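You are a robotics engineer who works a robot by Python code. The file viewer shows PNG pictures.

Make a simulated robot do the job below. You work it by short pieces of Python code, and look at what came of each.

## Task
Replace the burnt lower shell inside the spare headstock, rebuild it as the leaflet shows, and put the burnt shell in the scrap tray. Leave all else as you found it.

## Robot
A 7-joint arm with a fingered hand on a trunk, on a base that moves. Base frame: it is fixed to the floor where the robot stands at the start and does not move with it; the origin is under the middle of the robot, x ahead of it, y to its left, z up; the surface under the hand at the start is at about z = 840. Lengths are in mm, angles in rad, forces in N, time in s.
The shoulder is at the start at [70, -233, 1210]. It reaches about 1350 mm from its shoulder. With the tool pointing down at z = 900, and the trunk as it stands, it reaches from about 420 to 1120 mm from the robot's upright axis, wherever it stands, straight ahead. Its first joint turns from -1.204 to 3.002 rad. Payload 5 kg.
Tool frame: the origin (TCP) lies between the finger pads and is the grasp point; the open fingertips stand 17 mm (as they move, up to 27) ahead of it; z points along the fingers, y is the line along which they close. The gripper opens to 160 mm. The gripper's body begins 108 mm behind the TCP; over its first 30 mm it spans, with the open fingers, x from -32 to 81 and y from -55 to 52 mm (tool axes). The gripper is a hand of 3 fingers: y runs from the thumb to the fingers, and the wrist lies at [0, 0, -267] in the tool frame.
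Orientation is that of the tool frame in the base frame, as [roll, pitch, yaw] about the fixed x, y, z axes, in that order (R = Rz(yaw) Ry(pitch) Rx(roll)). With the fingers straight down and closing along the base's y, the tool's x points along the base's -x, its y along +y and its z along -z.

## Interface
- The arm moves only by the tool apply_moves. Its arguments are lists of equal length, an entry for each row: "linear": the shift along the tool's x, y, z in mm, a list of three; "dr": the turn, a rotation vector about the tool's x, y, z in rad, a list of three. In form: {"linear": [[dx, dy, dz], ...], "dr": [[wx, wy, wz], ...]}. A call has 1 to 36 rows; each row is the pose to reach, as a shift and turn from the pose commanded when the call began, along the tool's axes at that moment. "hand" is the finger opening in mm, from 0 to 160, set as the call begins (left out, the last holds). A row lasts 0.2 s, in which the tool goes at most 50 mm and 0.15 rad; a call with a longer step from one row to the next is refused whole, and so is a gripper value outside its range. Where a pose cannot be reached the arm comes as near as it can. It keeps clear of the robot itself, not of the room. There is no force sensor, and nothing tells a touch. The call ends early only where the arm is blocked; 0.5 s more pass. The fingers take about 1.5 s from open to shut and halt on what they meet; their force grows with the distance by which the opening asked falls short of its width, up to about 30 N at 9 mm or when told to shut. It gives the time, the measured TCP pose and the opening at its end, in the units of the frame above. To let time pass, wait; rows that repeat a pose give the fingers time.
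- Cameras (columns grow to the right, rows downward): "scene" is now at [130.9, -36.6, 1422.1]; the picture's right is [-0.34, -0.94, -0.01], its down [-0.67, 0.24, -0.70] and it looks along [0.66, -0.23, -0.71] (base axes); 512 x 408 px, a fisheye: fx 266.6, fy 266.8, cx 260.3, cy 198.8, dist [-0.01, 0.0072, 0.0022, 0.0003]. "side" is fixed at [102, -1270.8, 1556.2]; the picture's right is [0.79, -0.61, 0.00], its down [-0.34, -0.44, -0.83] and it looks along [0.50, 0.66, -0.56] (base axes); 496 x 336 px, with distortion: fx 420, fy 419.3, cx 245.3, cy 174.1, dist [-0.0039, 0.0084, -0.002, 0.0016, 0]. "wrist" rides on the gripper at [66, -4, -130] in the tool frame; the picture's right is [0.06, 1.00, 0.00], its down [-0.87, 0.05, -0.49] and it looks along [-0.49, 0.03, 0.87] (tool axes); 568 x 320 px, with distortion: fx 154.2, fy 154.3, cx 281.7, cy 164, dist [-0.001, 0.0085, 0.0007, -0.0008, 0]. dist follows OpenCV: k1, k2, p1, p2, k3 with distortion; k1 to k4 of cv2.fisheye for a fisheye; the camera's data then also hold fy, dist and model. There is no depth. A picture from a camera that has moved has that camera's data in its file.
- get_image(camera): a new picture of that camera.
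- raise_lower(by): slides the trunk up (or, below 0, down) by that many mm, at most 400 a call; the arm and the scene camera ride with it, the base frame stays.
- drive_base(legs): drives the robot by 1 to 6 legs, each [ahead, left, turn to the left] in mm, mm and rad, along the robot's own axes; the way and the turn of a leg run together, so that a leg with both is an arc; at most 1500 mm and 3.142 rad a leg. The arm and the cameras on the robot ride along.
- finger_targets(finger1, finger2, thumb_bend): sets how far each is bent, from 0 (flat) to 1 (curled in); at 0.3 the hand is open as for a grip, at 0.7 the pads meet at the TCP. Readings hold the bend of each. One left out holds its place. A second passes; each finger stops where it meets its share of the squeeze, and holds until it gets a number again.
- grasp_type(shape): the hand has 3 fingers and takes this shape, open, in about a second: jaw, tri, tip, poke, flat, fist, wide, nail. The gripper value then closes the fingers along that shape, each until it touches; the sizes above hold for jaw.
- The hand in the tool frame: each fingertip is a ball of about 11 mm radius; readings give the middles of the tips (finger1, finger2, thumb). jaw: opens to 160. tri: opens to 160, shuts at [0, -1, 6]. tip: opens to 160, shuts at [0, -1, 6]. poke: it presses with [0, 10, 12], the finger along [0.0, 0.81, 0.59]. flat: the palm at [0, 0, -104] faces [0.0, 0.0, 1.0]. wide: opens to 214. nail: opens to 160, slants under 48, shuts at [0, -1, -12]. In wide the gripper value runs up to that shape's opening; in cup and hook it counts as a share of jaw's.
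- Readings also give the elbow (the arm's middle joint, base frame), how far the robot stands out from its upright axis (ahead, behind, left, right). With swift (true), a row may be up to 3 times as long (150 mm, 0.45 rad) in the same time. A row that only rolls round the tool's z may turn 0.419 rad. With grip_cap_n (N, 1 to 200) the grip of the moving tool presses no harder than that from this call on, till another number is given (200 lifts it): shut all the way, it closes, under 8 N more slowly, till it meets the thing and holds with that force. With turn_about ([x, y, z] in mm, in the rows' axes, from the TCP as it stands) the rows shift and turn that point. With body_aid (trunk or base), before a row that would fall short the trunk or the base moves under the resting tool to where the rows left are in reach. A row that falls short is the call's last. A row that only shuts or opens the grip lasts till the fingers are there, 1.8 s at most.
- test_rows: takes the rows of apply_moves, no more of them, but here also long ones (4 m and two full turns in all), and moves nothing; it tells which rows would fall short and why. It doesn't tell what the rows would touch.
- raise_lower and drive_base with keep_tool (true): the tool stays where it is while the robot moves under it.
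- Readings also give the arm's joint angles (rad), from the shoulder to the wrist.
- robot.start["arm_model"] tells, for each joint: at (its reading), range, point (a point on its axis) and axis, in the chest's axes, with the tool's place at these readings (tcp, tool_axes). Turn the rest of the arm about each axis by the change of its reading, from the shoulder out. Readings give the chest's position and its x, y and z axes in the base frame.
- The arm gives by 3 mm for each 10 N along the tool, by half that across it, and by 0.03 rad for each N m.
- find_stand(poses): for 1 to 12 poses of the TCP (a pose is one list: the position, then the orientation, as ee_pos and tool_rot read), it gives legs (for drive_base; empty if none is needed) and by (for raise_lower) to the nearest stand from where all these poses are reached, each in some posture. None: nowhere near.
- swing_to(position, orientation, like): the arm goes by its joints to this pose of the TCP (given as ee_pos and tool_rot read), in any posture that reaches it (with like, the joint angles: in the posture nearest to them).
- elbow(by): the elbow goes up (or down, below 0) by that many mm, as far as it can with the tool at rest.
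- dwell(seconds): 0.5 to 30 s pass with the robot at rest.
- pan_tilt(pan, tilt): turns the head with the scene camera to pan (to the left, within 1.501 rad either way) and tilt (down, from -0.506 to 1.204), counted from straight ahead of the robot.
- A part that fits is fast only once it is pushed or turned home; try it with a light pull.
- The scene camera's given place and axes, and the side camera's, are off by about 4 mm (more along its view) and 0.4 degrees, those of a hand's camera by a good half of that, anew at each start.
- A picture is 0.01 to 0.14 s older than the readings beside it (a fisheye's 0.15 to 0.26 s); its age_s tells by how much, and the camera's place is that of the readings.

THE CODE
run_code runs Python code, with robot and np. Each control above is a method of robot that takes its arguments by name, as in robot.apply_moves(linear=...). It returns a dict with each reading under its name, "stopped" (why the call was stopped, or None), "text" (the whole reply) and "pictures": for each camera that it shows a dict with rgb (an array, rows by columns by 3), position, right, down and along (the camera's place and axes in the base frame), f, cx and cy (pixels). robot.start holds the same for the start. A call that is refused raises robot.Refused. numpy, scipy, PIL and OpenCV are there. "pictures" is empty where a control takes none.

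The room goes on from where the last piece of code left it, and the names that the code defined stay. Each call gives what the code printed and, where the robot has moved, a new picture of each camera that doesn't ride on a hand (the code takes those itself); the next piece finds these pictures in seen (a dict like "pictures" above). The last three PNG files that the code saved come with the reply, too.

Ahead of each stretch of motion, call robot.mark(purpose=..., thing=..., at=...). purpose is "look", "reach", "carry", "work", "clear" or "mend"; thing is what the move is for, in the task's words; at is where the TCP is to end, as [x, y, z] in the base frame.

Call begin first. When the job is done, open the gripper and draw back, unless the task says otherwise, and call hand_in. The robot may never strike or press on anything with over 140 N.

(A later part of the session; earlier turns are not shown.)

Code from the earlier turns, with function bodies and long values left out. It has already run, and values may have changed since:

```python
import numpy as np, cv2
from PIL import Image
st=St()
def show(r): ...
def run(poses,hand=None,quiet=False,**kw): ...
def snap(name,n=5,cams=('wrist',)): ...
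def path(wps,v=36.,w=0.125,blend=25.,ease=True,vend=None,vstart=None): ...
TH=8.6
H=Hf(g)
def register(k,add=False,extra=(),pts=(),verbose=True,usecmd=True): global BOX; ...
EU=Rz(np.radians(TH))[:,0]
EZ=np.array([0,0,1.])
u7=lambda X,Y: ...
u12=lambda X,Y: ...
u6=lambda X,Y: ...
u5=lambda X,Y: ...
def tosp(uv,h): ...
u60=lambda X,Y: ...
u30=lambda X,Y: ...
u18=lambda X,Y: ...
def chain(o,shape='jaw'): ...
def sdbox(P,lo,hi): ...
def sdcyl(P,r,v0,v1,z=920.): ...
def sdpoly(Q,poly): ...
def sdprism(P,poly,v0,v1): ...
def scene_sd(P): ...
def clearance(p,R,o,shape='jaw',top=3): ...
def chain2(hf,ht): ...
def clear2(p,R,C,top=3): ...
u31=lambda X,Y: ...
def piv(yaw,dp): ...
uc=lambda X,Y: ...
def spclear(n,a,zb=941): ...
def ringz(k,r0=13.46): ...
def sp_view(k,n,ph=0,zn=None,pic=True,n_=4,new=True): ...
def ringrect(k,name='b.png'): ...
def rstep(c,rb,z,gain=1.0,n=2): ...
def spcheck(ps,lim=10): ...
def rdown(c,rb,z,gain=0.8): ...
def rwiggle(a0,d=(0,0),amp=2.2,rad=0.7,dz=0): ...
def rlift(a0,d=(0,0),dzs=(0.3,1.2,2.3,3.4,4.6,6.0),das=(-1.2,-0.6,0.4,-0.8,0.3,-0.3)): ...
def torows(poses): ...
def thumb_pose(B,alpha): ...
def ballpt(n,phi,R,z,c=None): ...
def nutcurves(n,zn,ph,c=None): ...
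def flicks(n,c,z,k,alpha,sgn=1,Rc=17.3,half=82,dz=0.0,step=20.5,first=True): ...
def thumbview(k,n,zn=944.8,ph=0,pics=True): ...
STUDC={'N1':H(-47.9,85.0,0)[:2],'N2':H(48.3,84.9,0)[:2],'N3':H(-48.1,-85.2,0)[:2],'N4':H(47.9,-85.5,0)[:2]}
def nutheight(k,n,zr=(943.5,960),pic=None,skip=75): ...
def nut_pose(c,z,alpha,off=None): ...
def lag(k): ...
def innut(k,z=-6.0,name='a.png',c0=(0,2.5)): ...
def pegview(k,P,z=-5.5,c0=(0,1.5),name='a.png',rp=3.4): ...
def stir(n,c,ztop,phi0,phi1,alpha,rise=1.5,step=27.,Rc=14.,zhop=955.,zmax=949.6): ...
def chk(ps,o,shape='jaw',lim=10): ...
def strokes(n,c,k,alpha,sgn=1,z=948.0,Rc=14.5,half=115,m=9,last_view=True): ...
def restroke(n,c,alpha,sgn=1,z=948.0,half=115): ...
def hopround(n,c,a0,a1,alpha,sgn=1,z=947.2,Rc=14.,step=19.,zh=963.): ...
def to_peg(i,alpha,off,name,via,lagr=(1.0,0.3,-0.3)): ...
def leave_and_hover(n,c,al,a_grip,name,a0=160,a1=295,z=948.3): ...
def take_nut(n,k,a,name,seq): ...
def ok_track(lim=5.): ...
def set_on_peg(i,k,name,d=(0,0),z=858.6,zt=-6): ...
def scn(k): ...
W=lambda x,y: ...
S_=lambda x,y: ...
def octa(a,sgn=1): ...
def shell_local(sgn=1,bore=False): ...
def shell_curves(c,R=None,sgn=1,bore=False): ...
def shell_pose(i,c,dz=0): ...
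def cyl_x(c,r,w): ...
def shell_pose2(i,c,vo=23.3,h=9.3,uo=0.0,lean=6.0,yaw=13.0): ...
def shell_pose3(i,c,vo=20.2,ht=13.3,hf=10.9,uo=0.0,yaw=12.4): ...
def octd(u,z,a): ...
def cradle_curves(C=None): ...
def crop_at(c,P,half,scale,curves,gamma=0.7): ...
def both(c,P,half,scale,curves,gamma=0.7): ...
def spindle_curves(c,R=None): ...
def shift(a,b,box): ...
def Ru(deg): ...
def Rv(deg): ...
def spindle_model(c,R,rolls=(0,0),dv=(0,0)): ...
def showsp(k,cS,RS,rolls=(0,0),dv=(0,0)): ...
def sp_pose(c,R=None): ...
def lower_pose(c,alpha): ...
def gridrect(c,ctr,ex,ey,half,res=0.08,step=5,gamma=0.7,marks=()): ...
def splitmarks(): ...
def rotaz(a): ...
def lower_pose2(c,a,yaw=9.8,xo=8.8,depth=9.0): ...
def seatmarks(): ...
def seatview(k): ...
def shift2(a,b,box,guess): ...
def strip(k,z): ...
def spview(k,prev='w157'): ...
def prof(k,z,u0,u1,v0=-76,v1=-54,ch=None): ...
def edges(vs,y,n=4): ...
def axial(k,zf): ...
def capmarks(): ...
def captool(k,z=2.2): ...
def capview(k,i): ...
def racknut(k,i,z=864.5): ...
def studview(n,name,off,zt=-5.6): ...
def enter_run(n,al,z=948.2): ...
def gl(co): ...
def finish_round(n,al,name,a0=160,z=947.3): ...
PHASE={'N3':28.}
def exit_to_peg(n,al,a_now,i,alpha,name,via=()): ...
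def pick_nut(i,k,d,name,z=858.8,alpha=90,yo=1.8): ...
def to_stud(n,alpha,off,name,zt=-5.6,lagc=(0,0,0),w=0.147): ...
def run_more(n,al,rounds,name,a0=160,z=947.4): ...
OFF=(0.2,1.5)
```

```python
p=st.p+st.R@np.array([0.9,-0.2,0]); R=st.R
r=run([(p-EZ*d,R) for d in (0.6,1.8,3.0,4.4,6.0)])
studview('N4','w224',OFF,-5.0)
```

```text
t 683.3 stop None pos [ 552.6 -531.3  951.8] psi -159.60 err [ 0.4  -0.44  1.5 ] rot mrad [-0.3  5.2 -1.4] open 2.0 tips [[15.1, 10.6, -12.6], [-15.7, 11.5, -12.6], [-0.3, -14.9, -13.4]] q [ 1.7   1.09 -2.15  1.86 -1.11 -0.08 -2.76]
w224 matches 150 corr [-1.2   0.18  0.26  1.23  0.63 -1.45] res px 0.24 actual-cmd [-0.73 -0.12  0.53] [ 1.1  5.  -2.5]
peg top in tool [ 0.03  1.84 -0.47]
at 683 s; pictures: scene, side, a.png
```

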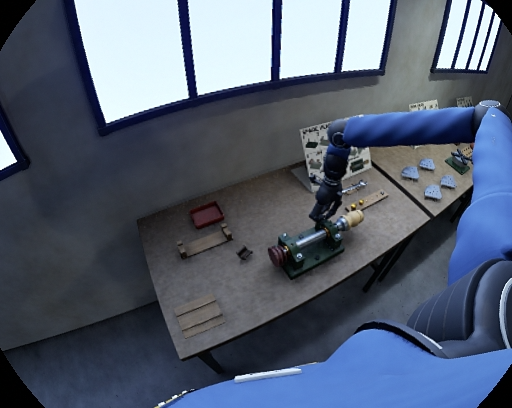

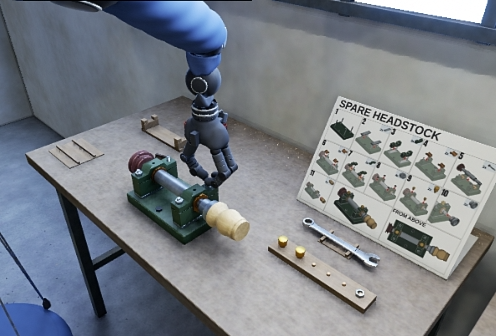

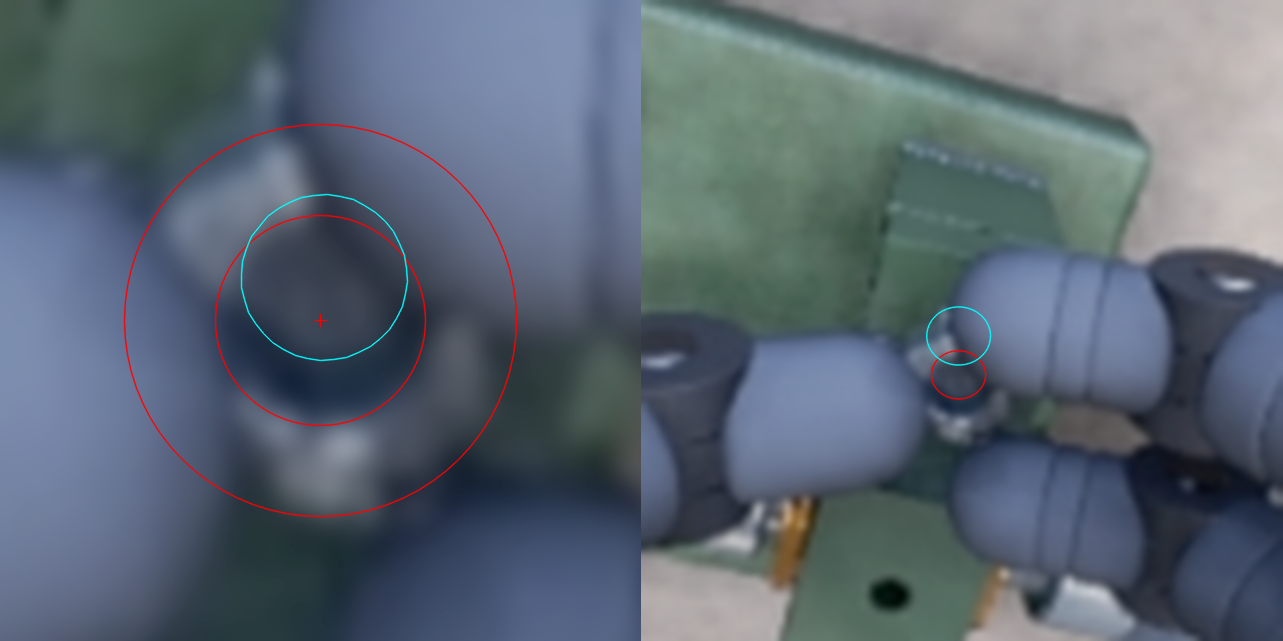

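```python
def start_far(n,OFF,name,dc=(0.4,0)):
    robot.mark(purpose="work",thing="start the nut on its stud",at=list(map(float,np.r_[STUDC[n],946])))
    cc=STUDC[n]+np.array(dc); z0=st.p[2]
    ps=[nut_pose(cc,z,a,OFF) for a,z in ((192,z0-1.5),(191.5,z0-3.2),(190,945.7),(186,944.8),(178,944.8),(167,945.2),(154,945.7),(141,945.9),(128,946.0),(115,946.0),(103,945.9),(94,945.7),(90,945.6))]
    r=run(ps,swift=True)
    studview(n,name,OFF,-5.0); print(nutheight(name,n))
    p=st.p.copy(); R=st.R
    r=run([(p+EZ*d,R) for d in (1.3,2.8,4.0)])
    snap(name+'p',5); register(name+'p'); print(nutheight(name+'p',n,pic='b.png'))
start_far('N4',(0.1,1.6),'w225')
```

```text
t 686.2 stop None pos [ 554.3 -533.1  946.5] psi 98.24 err [ 0.19 -0.74  0.9 ] rot mrad [-0.4  2.6 -4.2] open 1.5 tips [[15.1, 10.6, -12.6], [-15.7, 11.5, -12.6], [-0.3, -14.9, -13.4]] q [ 1.58  1.11 -2.    1.85 -1.18 -0.11 -1.  ]
w225 matches 215 corr [ 0.01  0.19  0.14 -0.66  0.28  7.36] res px 0.24 actual-cmd [-0.18 -0.33  0.84] [-1.7  2.8  4. ]
peg top in tool [-0.26  1.78 -4.86]
(np.float64(948.9), np.float64(24.0), 17.0)
t 687.1 stop None pos [ 553.  -531.1  947.3] psi 98.47 err [-1.11  1.26 -2.3 ] rot mrad [-1.4  2.4 -0.2] open 0.8 tips [[14.9, 10.0, -11.7], [-15.7, 11.5, -12.6], [0.3, -15.0, -11.6]] q [ 1.59  1.11 -2.    1.85 -1.17 -0.11 -1.  ]
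w225p matches 218 corr [ 0.44 -0.56 -0.51 -0.6   0.76  0.29] res px 0.22 actual-cmd [-0.29 -0.54 -2.36] [-2.   3.6  0.5]
(np.float64(948.7), np.float64(26.0), 17.0)
at 687 s; pictures: scene, side, a.png, b.png
```

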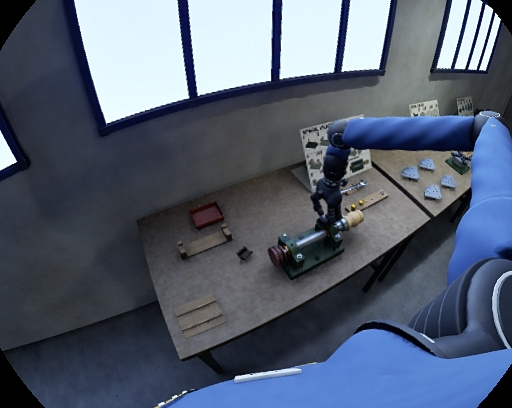

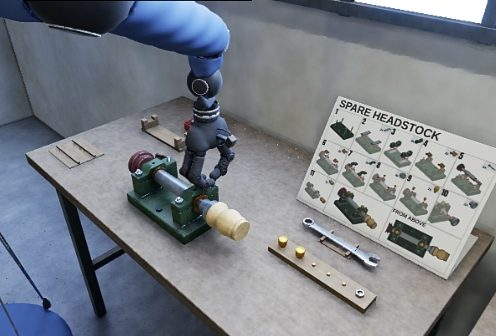

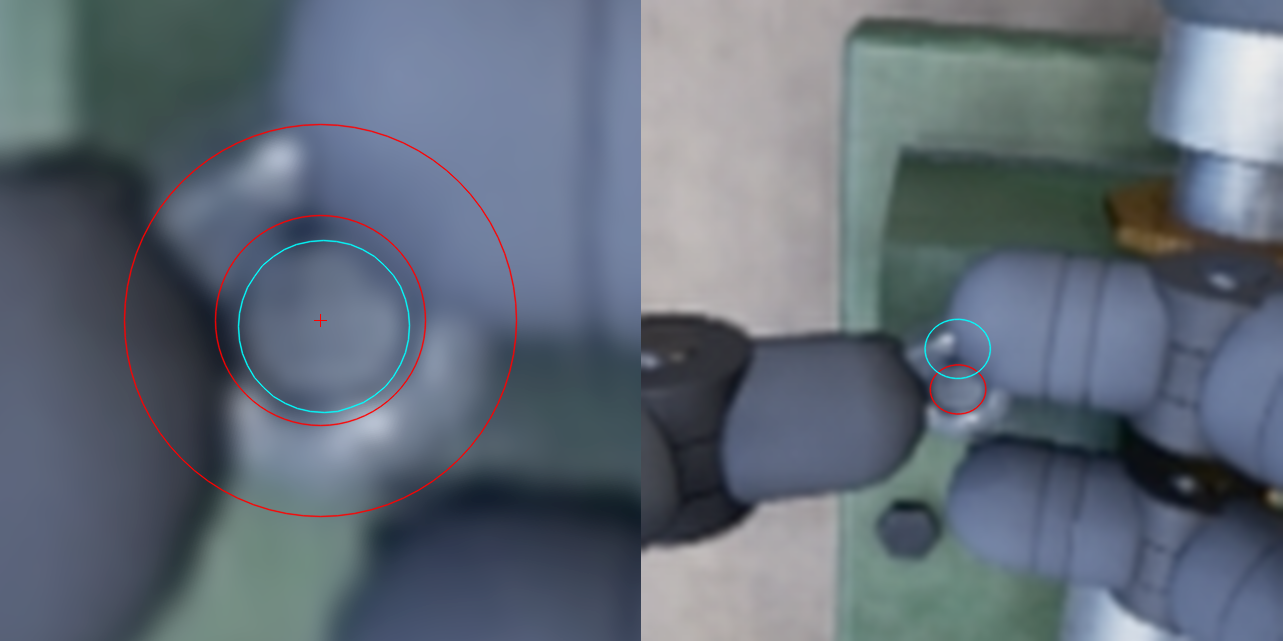

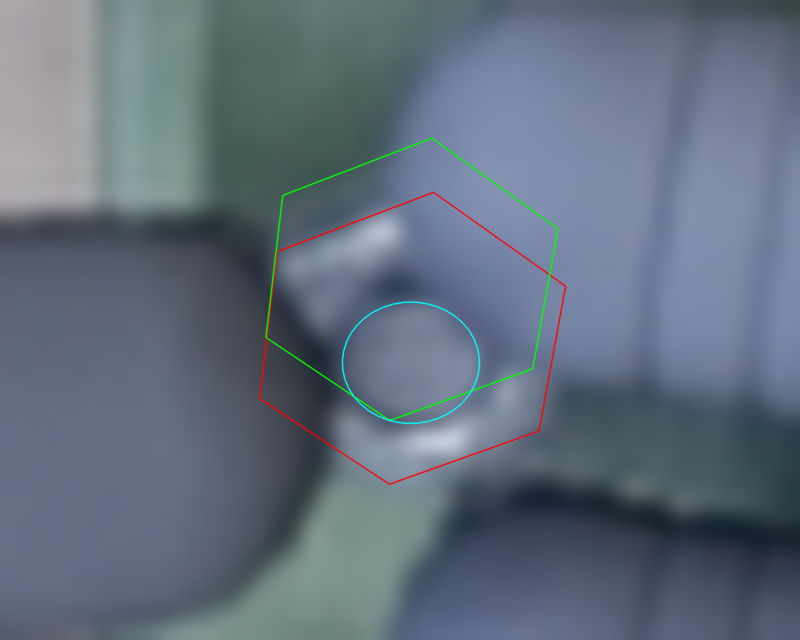

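```python
def enter_far(n,al=90):
    hump=180; c=STUDC[n]
    e=[thumb_pose(ballpt(n,hump-a,R,zz,c),al) for a,R,zz in ((52,24,975),(60,23,957),(64,22,951.5))]
    p0=st.p.copy()
    r=run([(p0-EZ*0.5,st.R),(p0+EZ*2,st.R),(p0+EZ*12,st.R),(p0+EZ*26,st.R)],hand=24,quiet=True,grip_cap_n=200)
    ps=path([(p0+EZ*36-EU*8,st.R),(e[0][0]+EZ*5,e[0][1]),e[1],e[2]],v=20,blend=12,vstart=[0.7],vend=[0.6,0.35])
    chk(ps,160,'jaw',3); print(len(ps))
    r=run(ps[:-3],hand=160,quiet=True); print(r['opening'])
    if r['opening']<155: r=run([ps[-4]]*2,quiet=True); print(r['opening'])
    return run(ps[-3:],quiet=True)
robot.mark(purpose="work",thing="run the nut down with the thumb",at=list(map(float,thumb_pose(ballpt('N4',20,14,948,STUDC['N4']),90)[0])))
r=enter_far('N4'); show(r)
ps=hopround('N4',STUDC['N4'],64,720+160,90,sgn=-1,z=948.2); print(len(ps))
r=run(ps)
im=thumbview('w226','N4'); print(nutheight('w226','N4',pic='a.png'))
```

```text
closest ((1.5, 'cap2', [0.0, -92.0, 17.0]), 8)
9
159.1
t 692.0 stop None pos [ 448.2 -527.7  956.6] psi 98.53 err [-0.49  0.43  0.5 ] rot mrad [-0.4  2.6  0.8] open 159.1 tips [[15.5, 89.8, 6.7], [-14.8, 90.7, 5.6], [-0.4, -92.2, 4.5]] q [ 1.58  1.26 -2.01  2.08 -1.2  -0.2  -0.94]
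42
t 701.2 stop None pos [ 474.9 -539.4  953. ] psi 98.87 err [1.45 0.19 0.2 ] rot mrad [-1.1  0.4  6.8] open 159.3 tips [[15.5, 89.8, 6.7], [-14.8, 90.7, 5.6], [0.1, -98.0, 2.2]] q [ 1.6   1.24 -2.02  2.02 -1.18 -0.18 -0.98]
w226 ball [ 61.7 -80.1 948.8] R 14.5 phi 20 cmd [ 61.1 -80.7 948.2] thumb [0.1, -98.0, 2.2]
(np.float64(948.7), np.float64(16.0), 87.3)
at 701 s; pictures: scene, side, a.png
```

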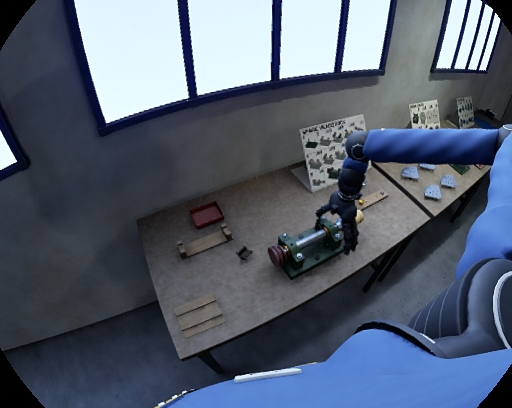

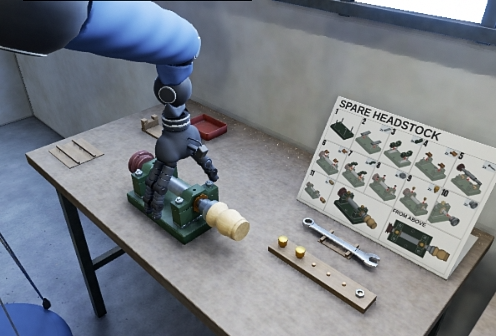

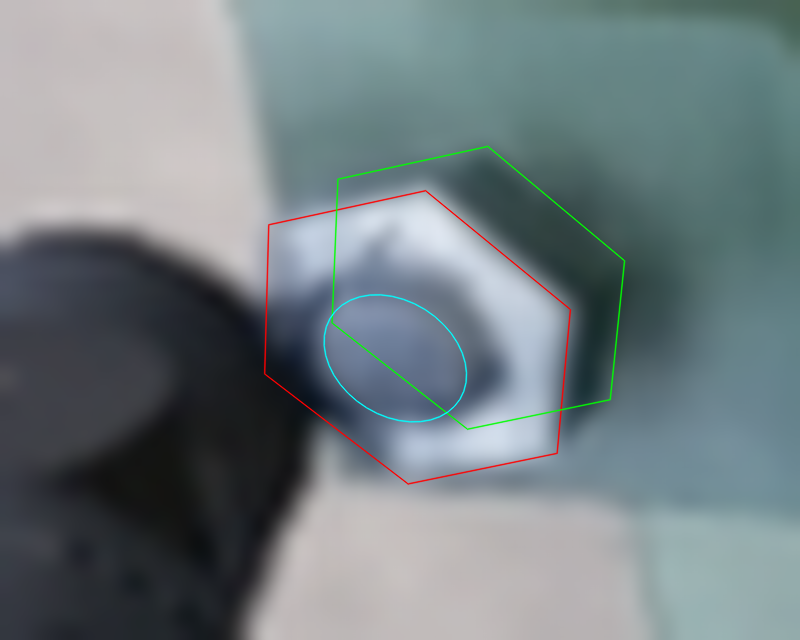

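```python
run_more('N4',90,4,'w227',z=947.5)
```

```text
w227 ball [ 60.8 -75.7 948.6] R 15.8 phi 37 cmd [ 60.  -78.5 947.5] thumb [0.5, -93.4, 3.4]
(np.float64(945.3), np.float64(16.0), 92.8)
w227b ball [ 63.7 -84.1 948.5] R 15.7 phi 4 cmd [ 61.9 -86.2 947.5] thumb [-0.3, -93.4, 4.5]
(np.float64(945.1), np.float64(36.0), 87.2)
at 718 s; pictures: scene, side, a.png, b.png
```

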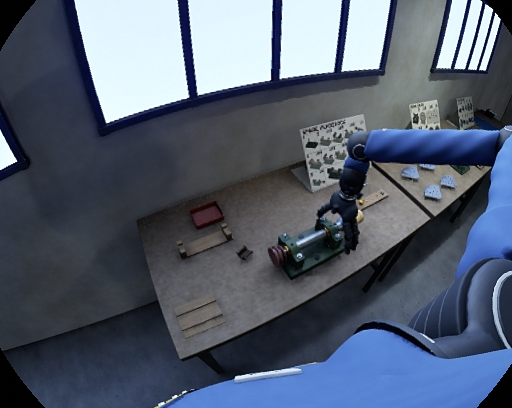

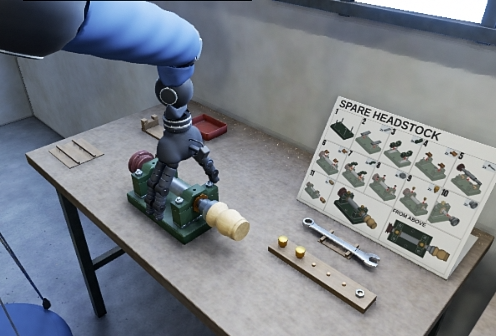

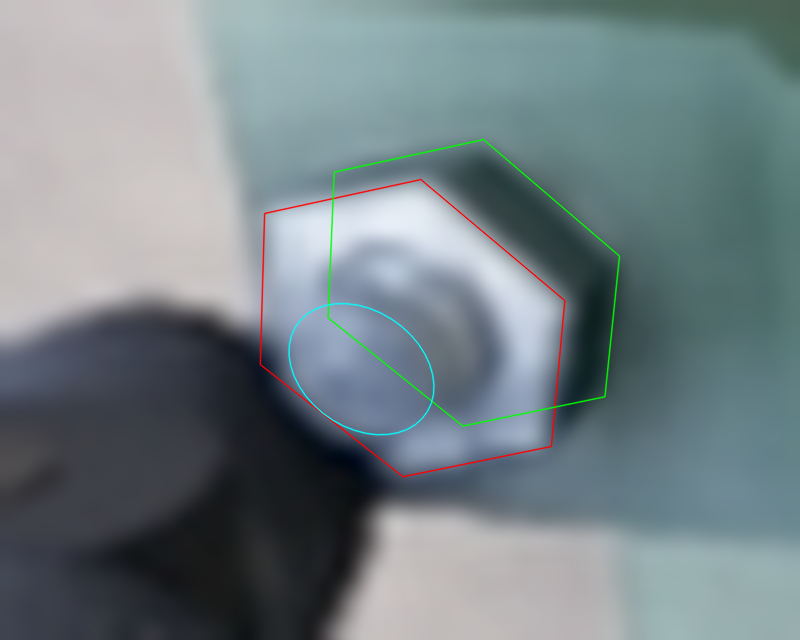

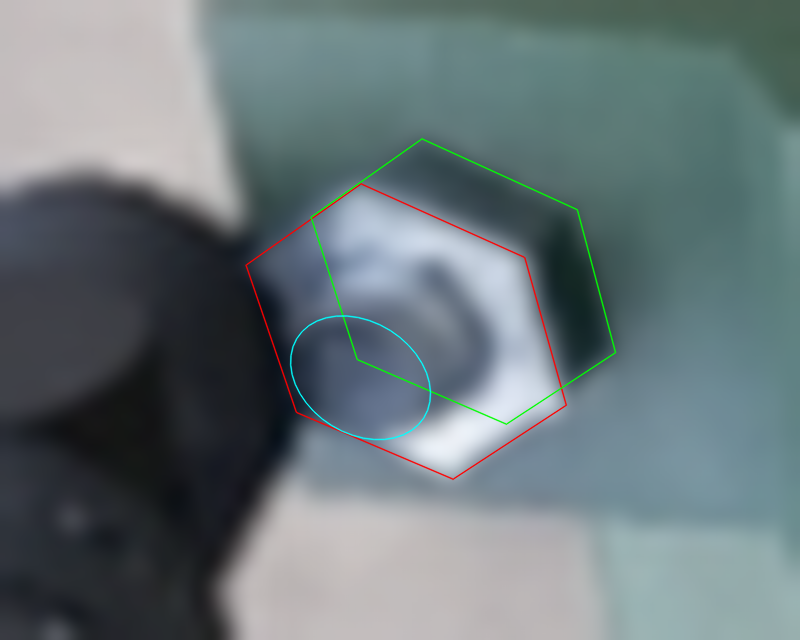

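```python
run_more('N4',90,1,'w228',a0=183,z=947.3)
```

```text
w228 ball [ 59.7 -78.3 947.1] R 13.5 phi 31 cmd [ 60.  -78.5 947.3] thumb [-0.2, -96.5, 3.0]
(np.float64(944.9), np.float64(12.0), 88.9)
w228b ball [ 62.9 -85.7 949.3] R 14.9 phi 358 cmd [ 61.9 -86.2 947.3] thumb [0.0, -93.7, 4.2]
(np.float64(944.9), np.float64(12.0), 87.2)
at 723 s; pictures: scene, side, a.png, b.png
```

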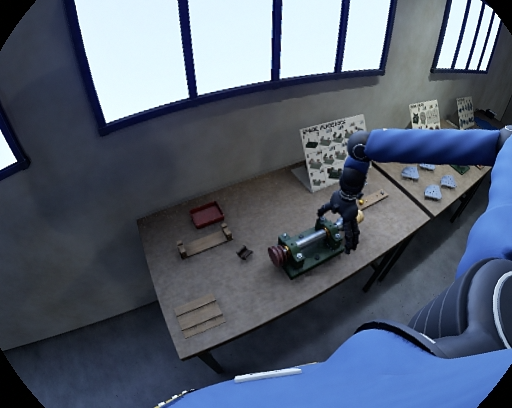

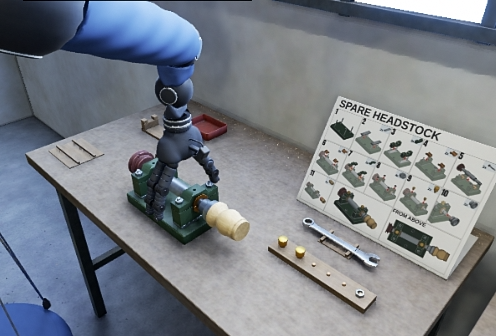

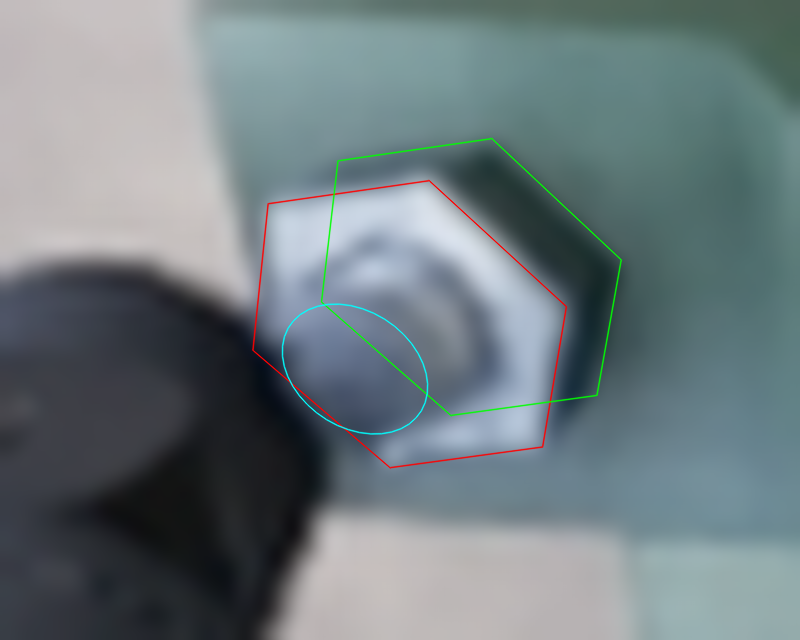

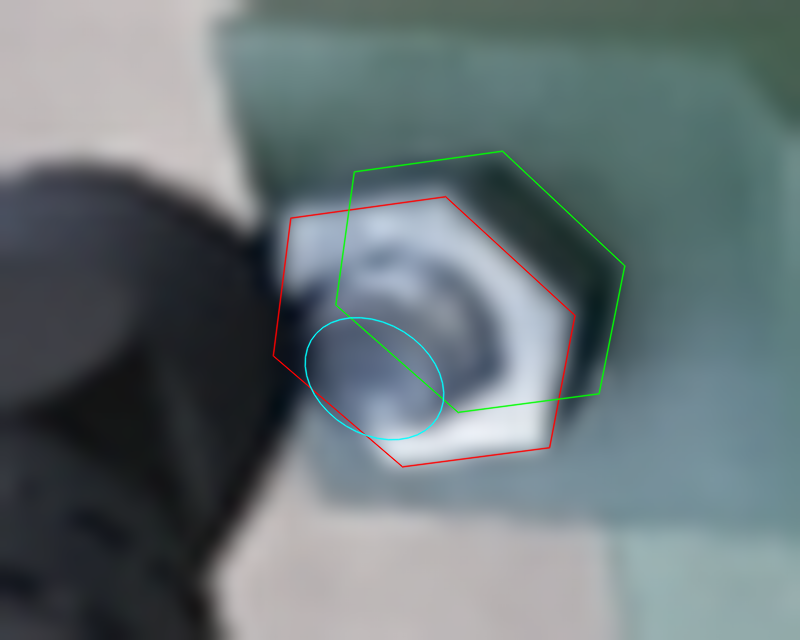

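```python
PHASE['N4']=12.
exit_to_peg('N4',90,183,4,90,'w229',via=[(H(10,-260,992),TH+90)])
```

```text
16
t 728.7 stop None pos [ 648.2 -951.9  872.4] psi 98.41 err [ 0.13  1.04 -0.4 ] rot mrad [-1.1  0.4 -1.2] open 21.8 tips [[15.1, 21.7, -12.2], [-15.3, 20.5, -12.2], [-0.1, -23.6, -13.3]] q [ 1.39  0.97 -2.08  0.67 -1.04  0.42 -1.88]
w229 matches 161 corr [ 0.79 -0.02 -0.09  0.76 -1.01  1.55] res px 0.33 actual-cmd [ 0.74  0.5  -0.69] [-0.6 -0.9  0.4]
at 729 s; pictures: scene, side, a.png, b.png
```

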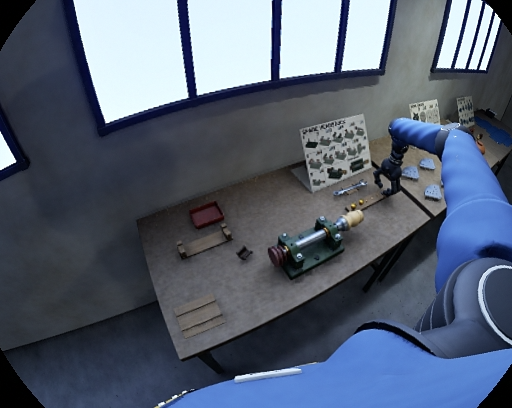

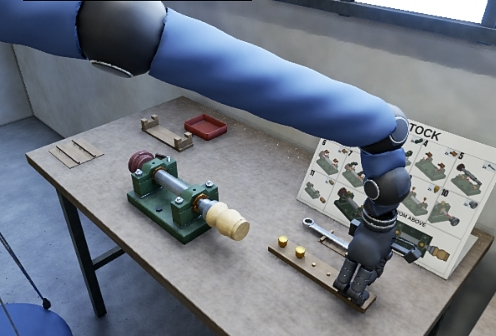

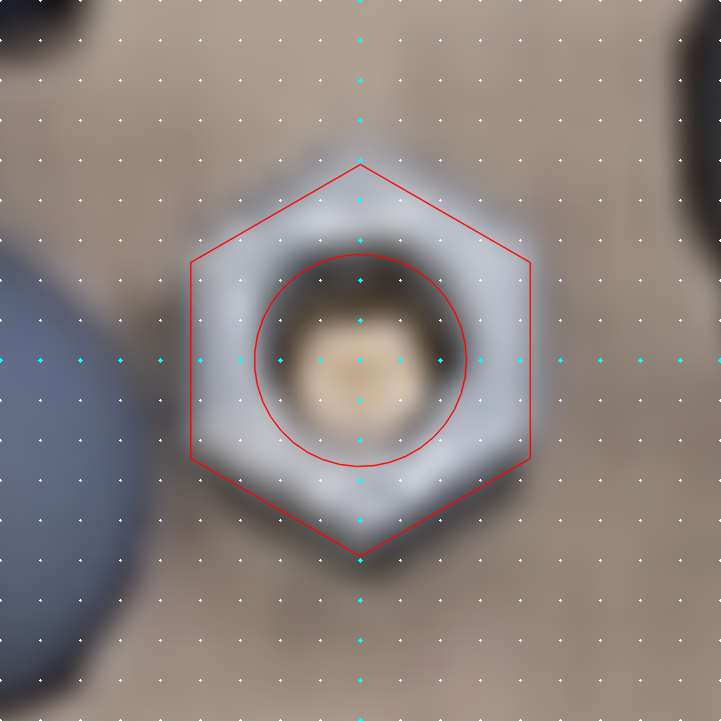

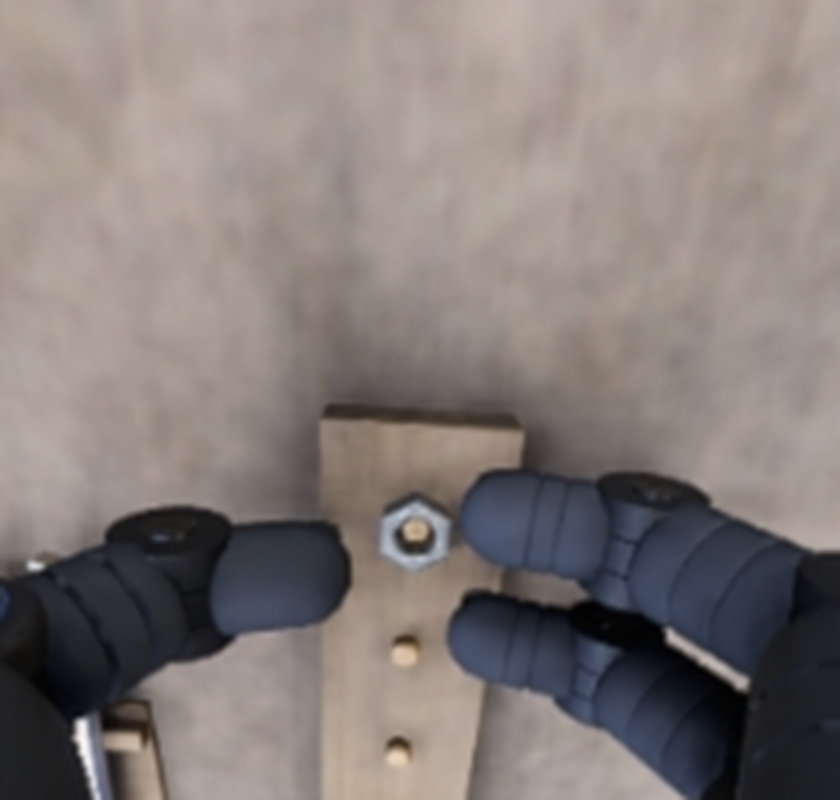

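```python
NEXT='N2'
pick_nut(4,'w229',(0.3,1.0),'w230',z=859.5,alpha=90)
```

```text
[  80.3 -513.7  858.9] [[15.1, 10.4, -11.3], [-14.4, 9.9, -12.4], [0.2, -15.0, -13.1]]
t 732.7 stop None pos [ 648.5 -952.6  885.2] psi 98.41 err [ 1.06 -0.15  1.15] rot mrad [-3.1  0.1 -1.2] open 2.1 tips [[15.1, 10.4, -11.3], [-14.4, 9.9, -12.4], [0.2, -15.0, -13.1]] q [ 1.41  0.98 -2.08  0.69 -1.05  0.41 -1.88]
nut top in tool -5.5876854660176605
at 733 s; pictures: scene, side, a.png
```

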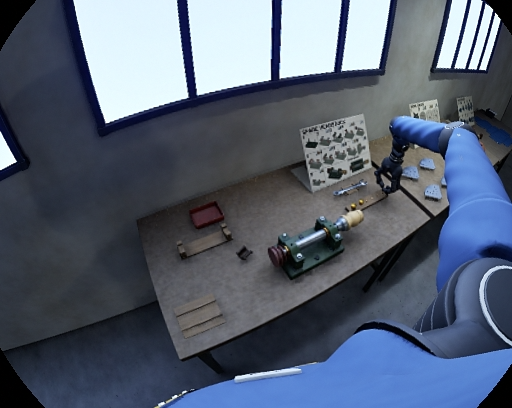

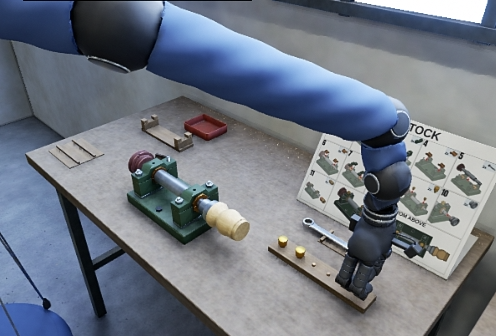

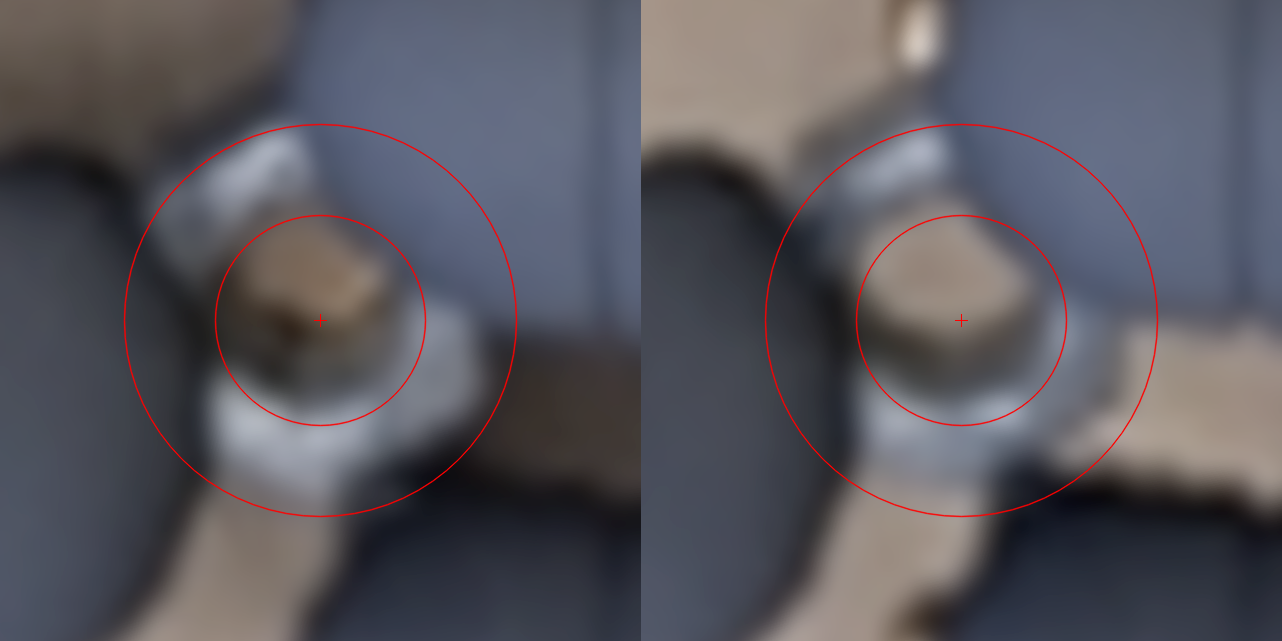

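```python
OFF=(0.6,1.2)
to_stud('N2',192,OFF,'w231',zt=-4.8)
```

```text
20
t 737.6 stop None pos [ 527.2 -364.5  955.3] psi -159.83 err [ 0.78 -1.31 -1.2 ] rot mrad [-2.9  3.2 -5.4] open 0.8 tips [[14.8, 10.2, -11.5], [-15.6, 10.2, -11.3], [0.2, -15.0, -13.1]] q [ 1.66  0.89 -2.1   2.03 -1.13 -0.15 -2.4 ]
w231 matches 215 corr [-1.56  1.08  0.02  0.87  0.43 -0.57] res px 0.29 actual-cmd [-0.69 -0.42 -1.16] [-1.4  3.1 -5.7]
peg top in tool [1.41 1.04 4.04]
at 738 s; pictures: scene, side, a.png
```

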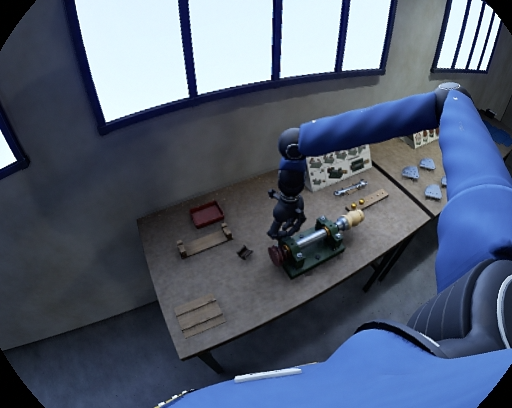

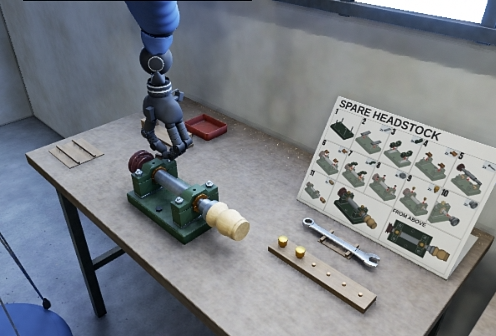

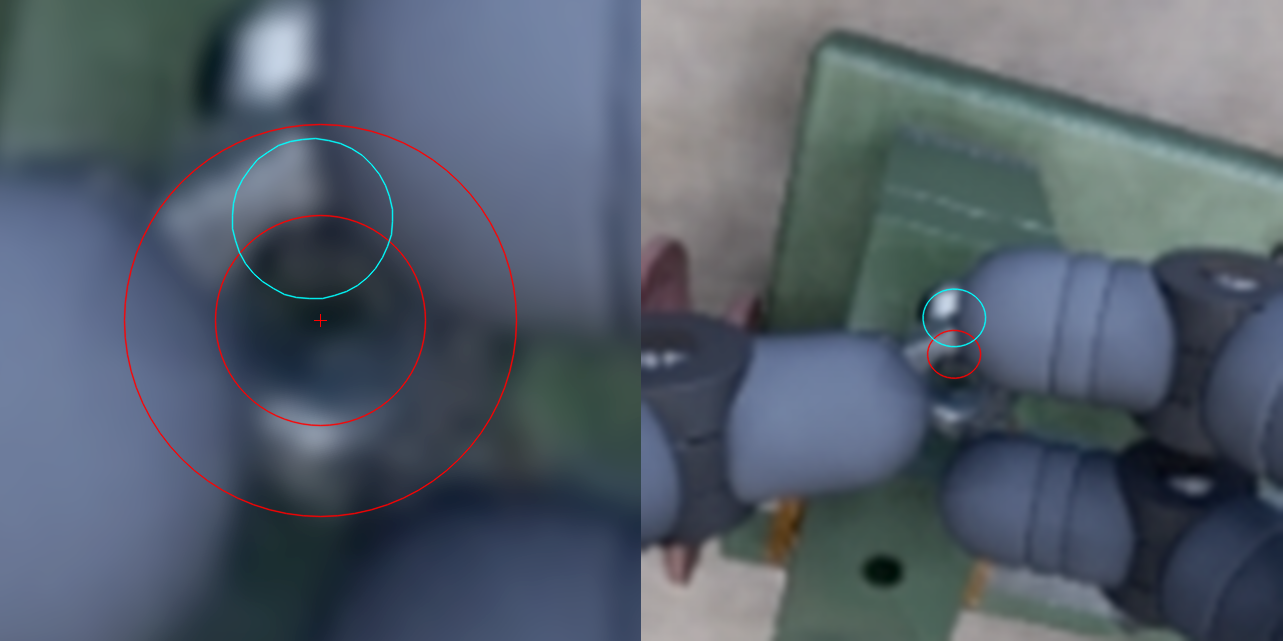

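```python
import inspect
robot.mark(purpose="carry",thing="nut",at=list(map(float,np.r_[STUDC['N2'],950.5])))
p=st.p+st.R@np.array([0.5,-0.1,0]); R=st.R
r=run([(p-EZ*d,R) for d in (0.6,1.8,3.0,4.4,6.0)])
studview('N2','w232',OFF,-4.8)
```

```text
t 739.1 stop None pos [ 527.2 -363.6  950.2] psi -159.83 err [ 0.34 -0.68 -0.3 ] rot mrad [-2.9  3.2 -5.4] open 0.8 tips [[14.8, 10.2, -11.5], [-15.6, 10.2, -11.3], [0.2, -15.0, -13.1]] q [ 1.66  0.88 -2.12  2.03 -1.12 -0.15 -2.4 ]
w232 matches 214 corr [-0.99  0.48 -0.54  1.32  0.64 -0.65] res px 0.28 actual-cmd [-0.67 -0.17 -0.74] [-0.3  2.6 -5.8]
peg top in tool [ 0.79  1.37 -1.54]
at 739 s; pictures: scene, side, a.png
```

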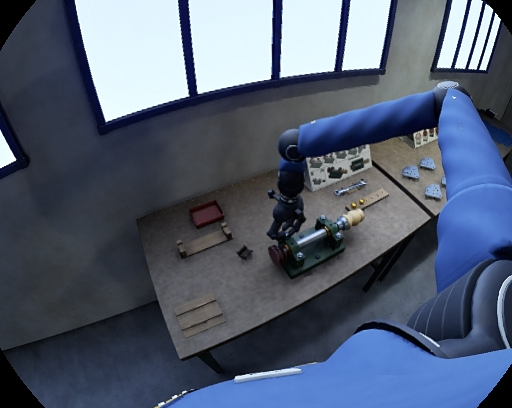

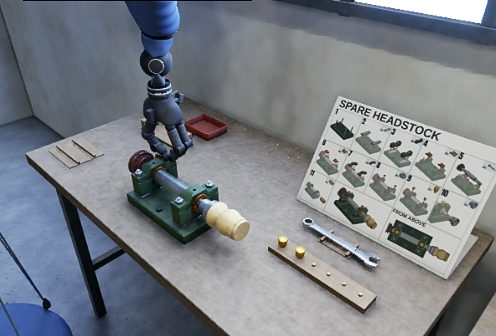

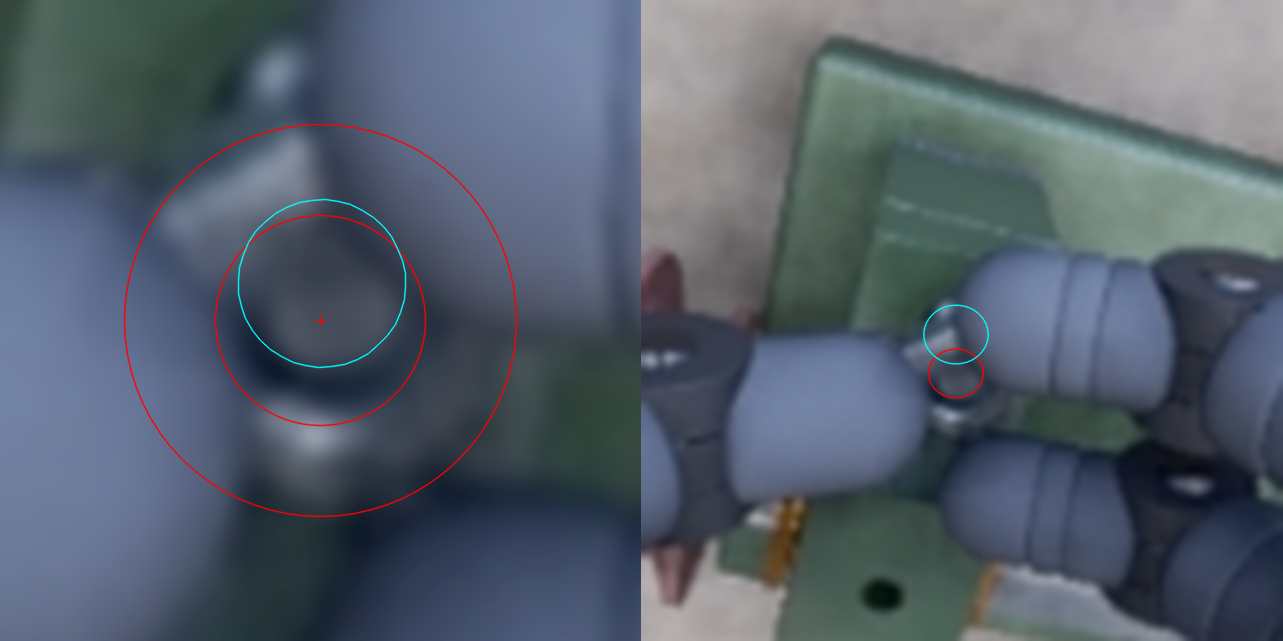

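```python
start_far('N2',(0.3,1.3),'w233')
```

```text
t 742.2 stop None pos [ 529.8 -364.3  946.1] psi 98.07 err [ 0.75 -0.69  0.5 ] rot mrad [ 2.3  5.  -7.2] open 1.1 tips [[15.7, 9.8, -12.1], [-15.6, 10.2, -11.3], [0.2, -15.0, -13.1]] q [ 1.56  0.92 -1.98  2.01 -1.19 -0.18 -0.65]
w233 matches 129 corr [-0.75  0.55  0.64 -0.41  0.35  9.33] res px 0.27 actual-cmd [-0.35 -0.28  0.6 ] [2.1 4.3 2.8]
peg top in tool [-0.    1.33 -5.1 ]
(np.float64(949.1), np.float64(28.0), 21.5)
t 742.9 stop None pos [ 529.8 -364.2  946.6] psi 98.24 err [ 0.75 -0.59 -3.  ] rot mrad [ 1.   6.8 -4.2] open 0.1 tips [[15.0, 10.0, -11.0], [-15.6, 10.2, -11.3], [0.2, -15.0, -13.1]] q [ 1.56  0.91 -1.98  2.01 -1.2  -0.18 -0.65]
w233p matches 131 corr [-1.05  0.36  0.03 -0.46  0.93  1.24] res px 0.29 actual-cmd [-0.62 -0.42 -2.81] [ 1.3  6.5 -3.8]
(np.float64(949.3), np.float64(30.0), 21.5)
at 743 s; pictures: scene, side, a.png, b.png
```

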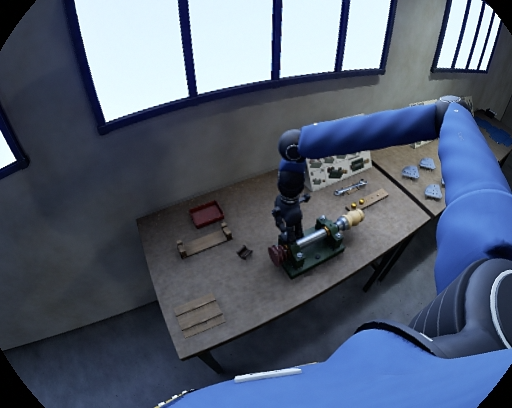

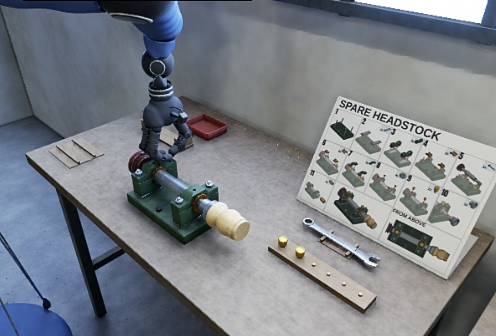

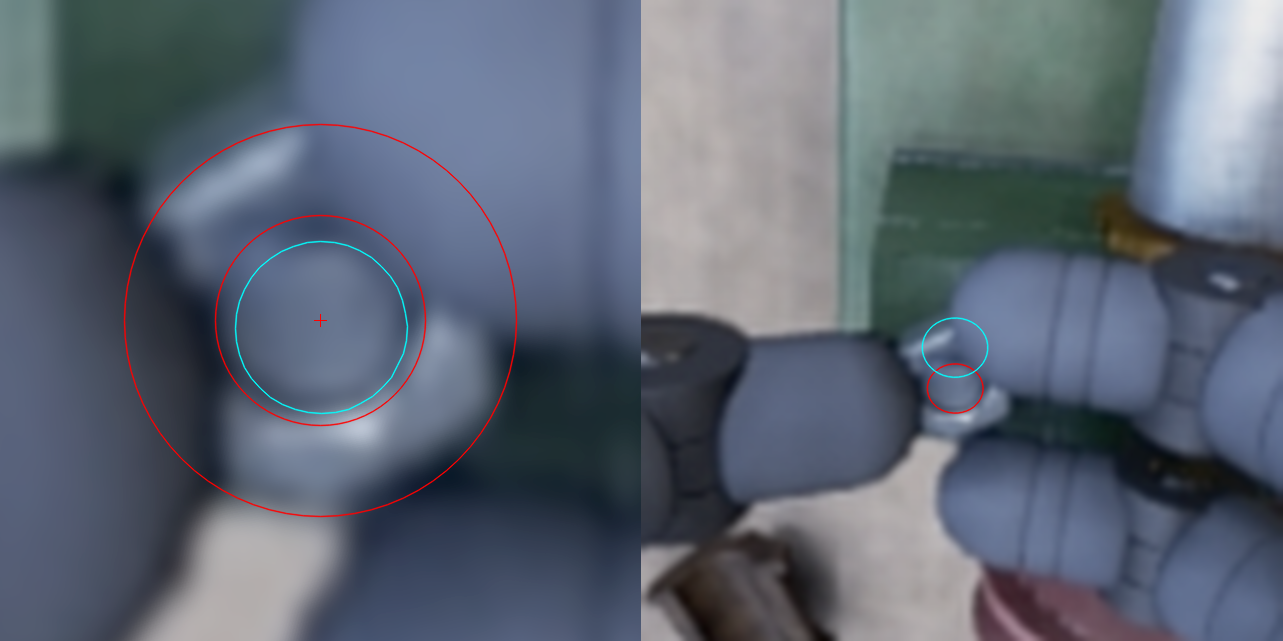

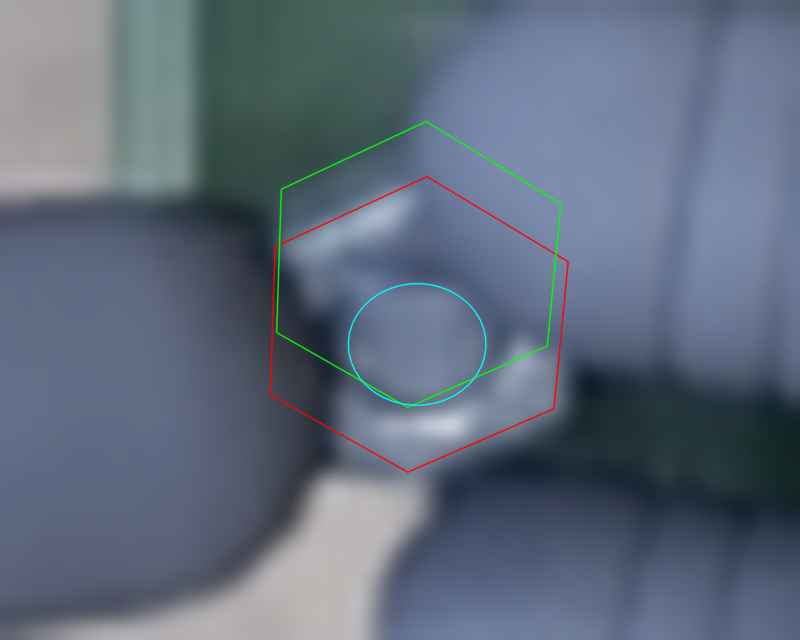

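```python
robot.mark(purpose="work",thing="run the nut down its stud",at=list(map(float,np.r_[STUDC['N2'],948])))
r=enter_far('N2')
r=run(hopround('N2',STUDC['N2'],64,720+160,90,sgn=-1,z=948.2),quiet=True); show(r)
im=thumbview('w234','N2'); Image.fromarray(im).save('b.png'); print(nutheight('w234','N2',pic='a.png'))
```

```text
closest ((1.8, 'cap1', [0.0, -92.0, 17.0]), 8)
9
159.6
t 757.7 stop None pos [ 449.8 -369.6  951.4] psi 98.87 err [ 1.08  1.39 -1.4 ] rot mrad [-0.2  1.6  6.8] open 159.9 tips [[14.9, 90.1, 6.2], [-15.0, 90.9, 5.8], [-0.2, -96.6, 2.8]] q [ 1.56  0.99 -2.    2.19 -1.21 -0.26 -0.58]
w234 ball [ 60.5  92.  947.4] R 14.2 phi 29 cmd [ 61.5  89.7 948.2] thumb [-0.2, -96.6, 2.8]
(np.float64(948.5), np.float64(2.0), 75.9)
at 758 s; pictures: scene, side, b.png, a.png
```

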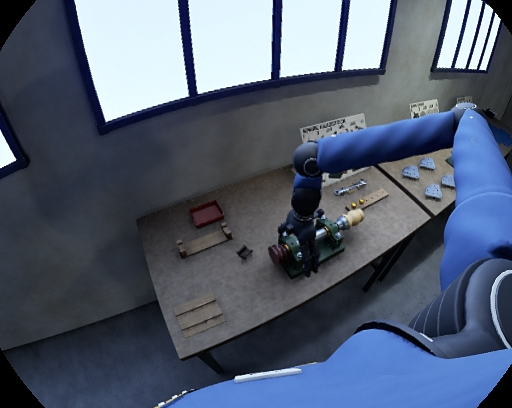

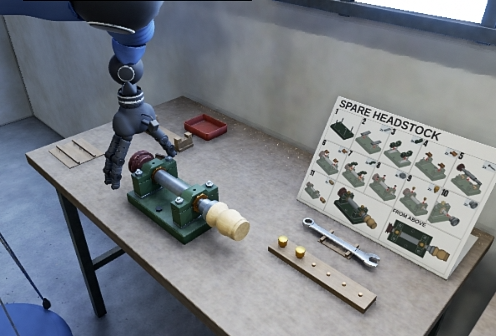

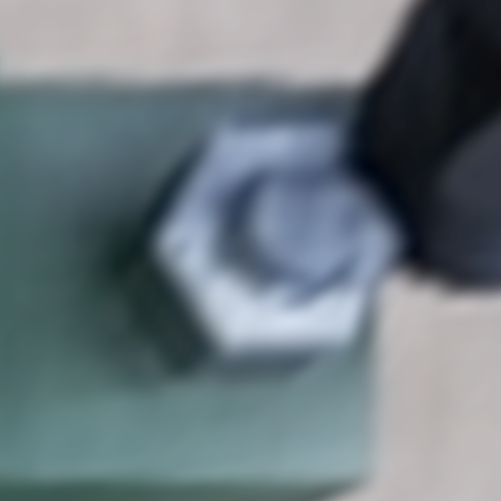

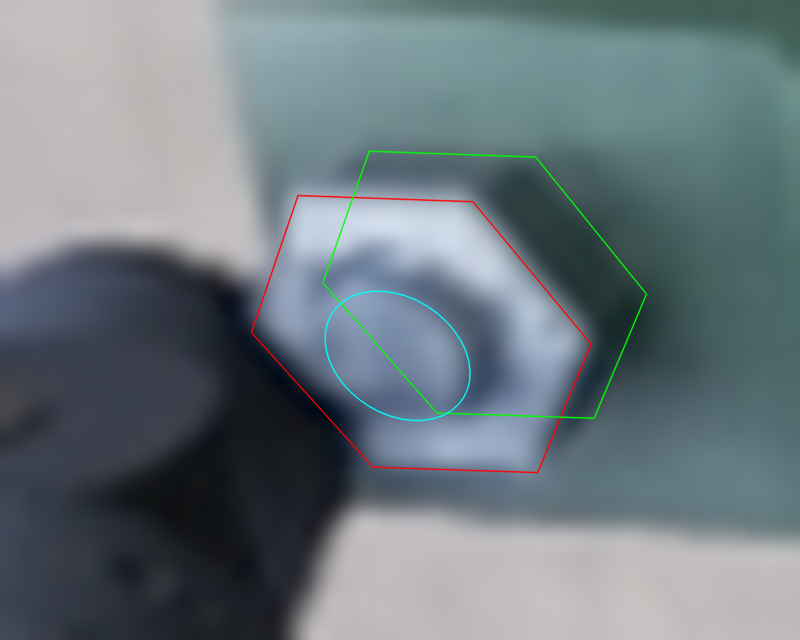

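```python
run_more('N2',90,5,'w235',z=947.5); show(st.r)
```

```text
w235 ball [ 59.4  93.3 947.8] R 14.0 phi 36 cmd [ 60.4  91.9 947.5] thumb [-0.2, -95.5, 3.1]
(np.float64(944.9), np.float64(44.0), 76.7)
w235b ball [ 63.4  86.5 949.6] R 15.4 phi 5 cmd [ 62.3  84.2 947.5] thumb [0.0, -92.6, 4.1]
(np.float64(945.5), np.float64(44.0), 79.3)
t 778.3 stop None pos [ 451.7 -373.9  954. ] psi 98.98 err [1.35 2.43 1.9 ] rot mrad [ 2.  -6.4  8.8] open 159.1 tips [[14.9, 90.1, 6.2], [-15.0, 90.9, 5.8], [0.0, -92.6, 4.1]] q [ 1.57  1.01 -2.    2.19 -1.21 -0.26 -0.59]
at 778 s; pictures: scene, side, a.png, b.png
```

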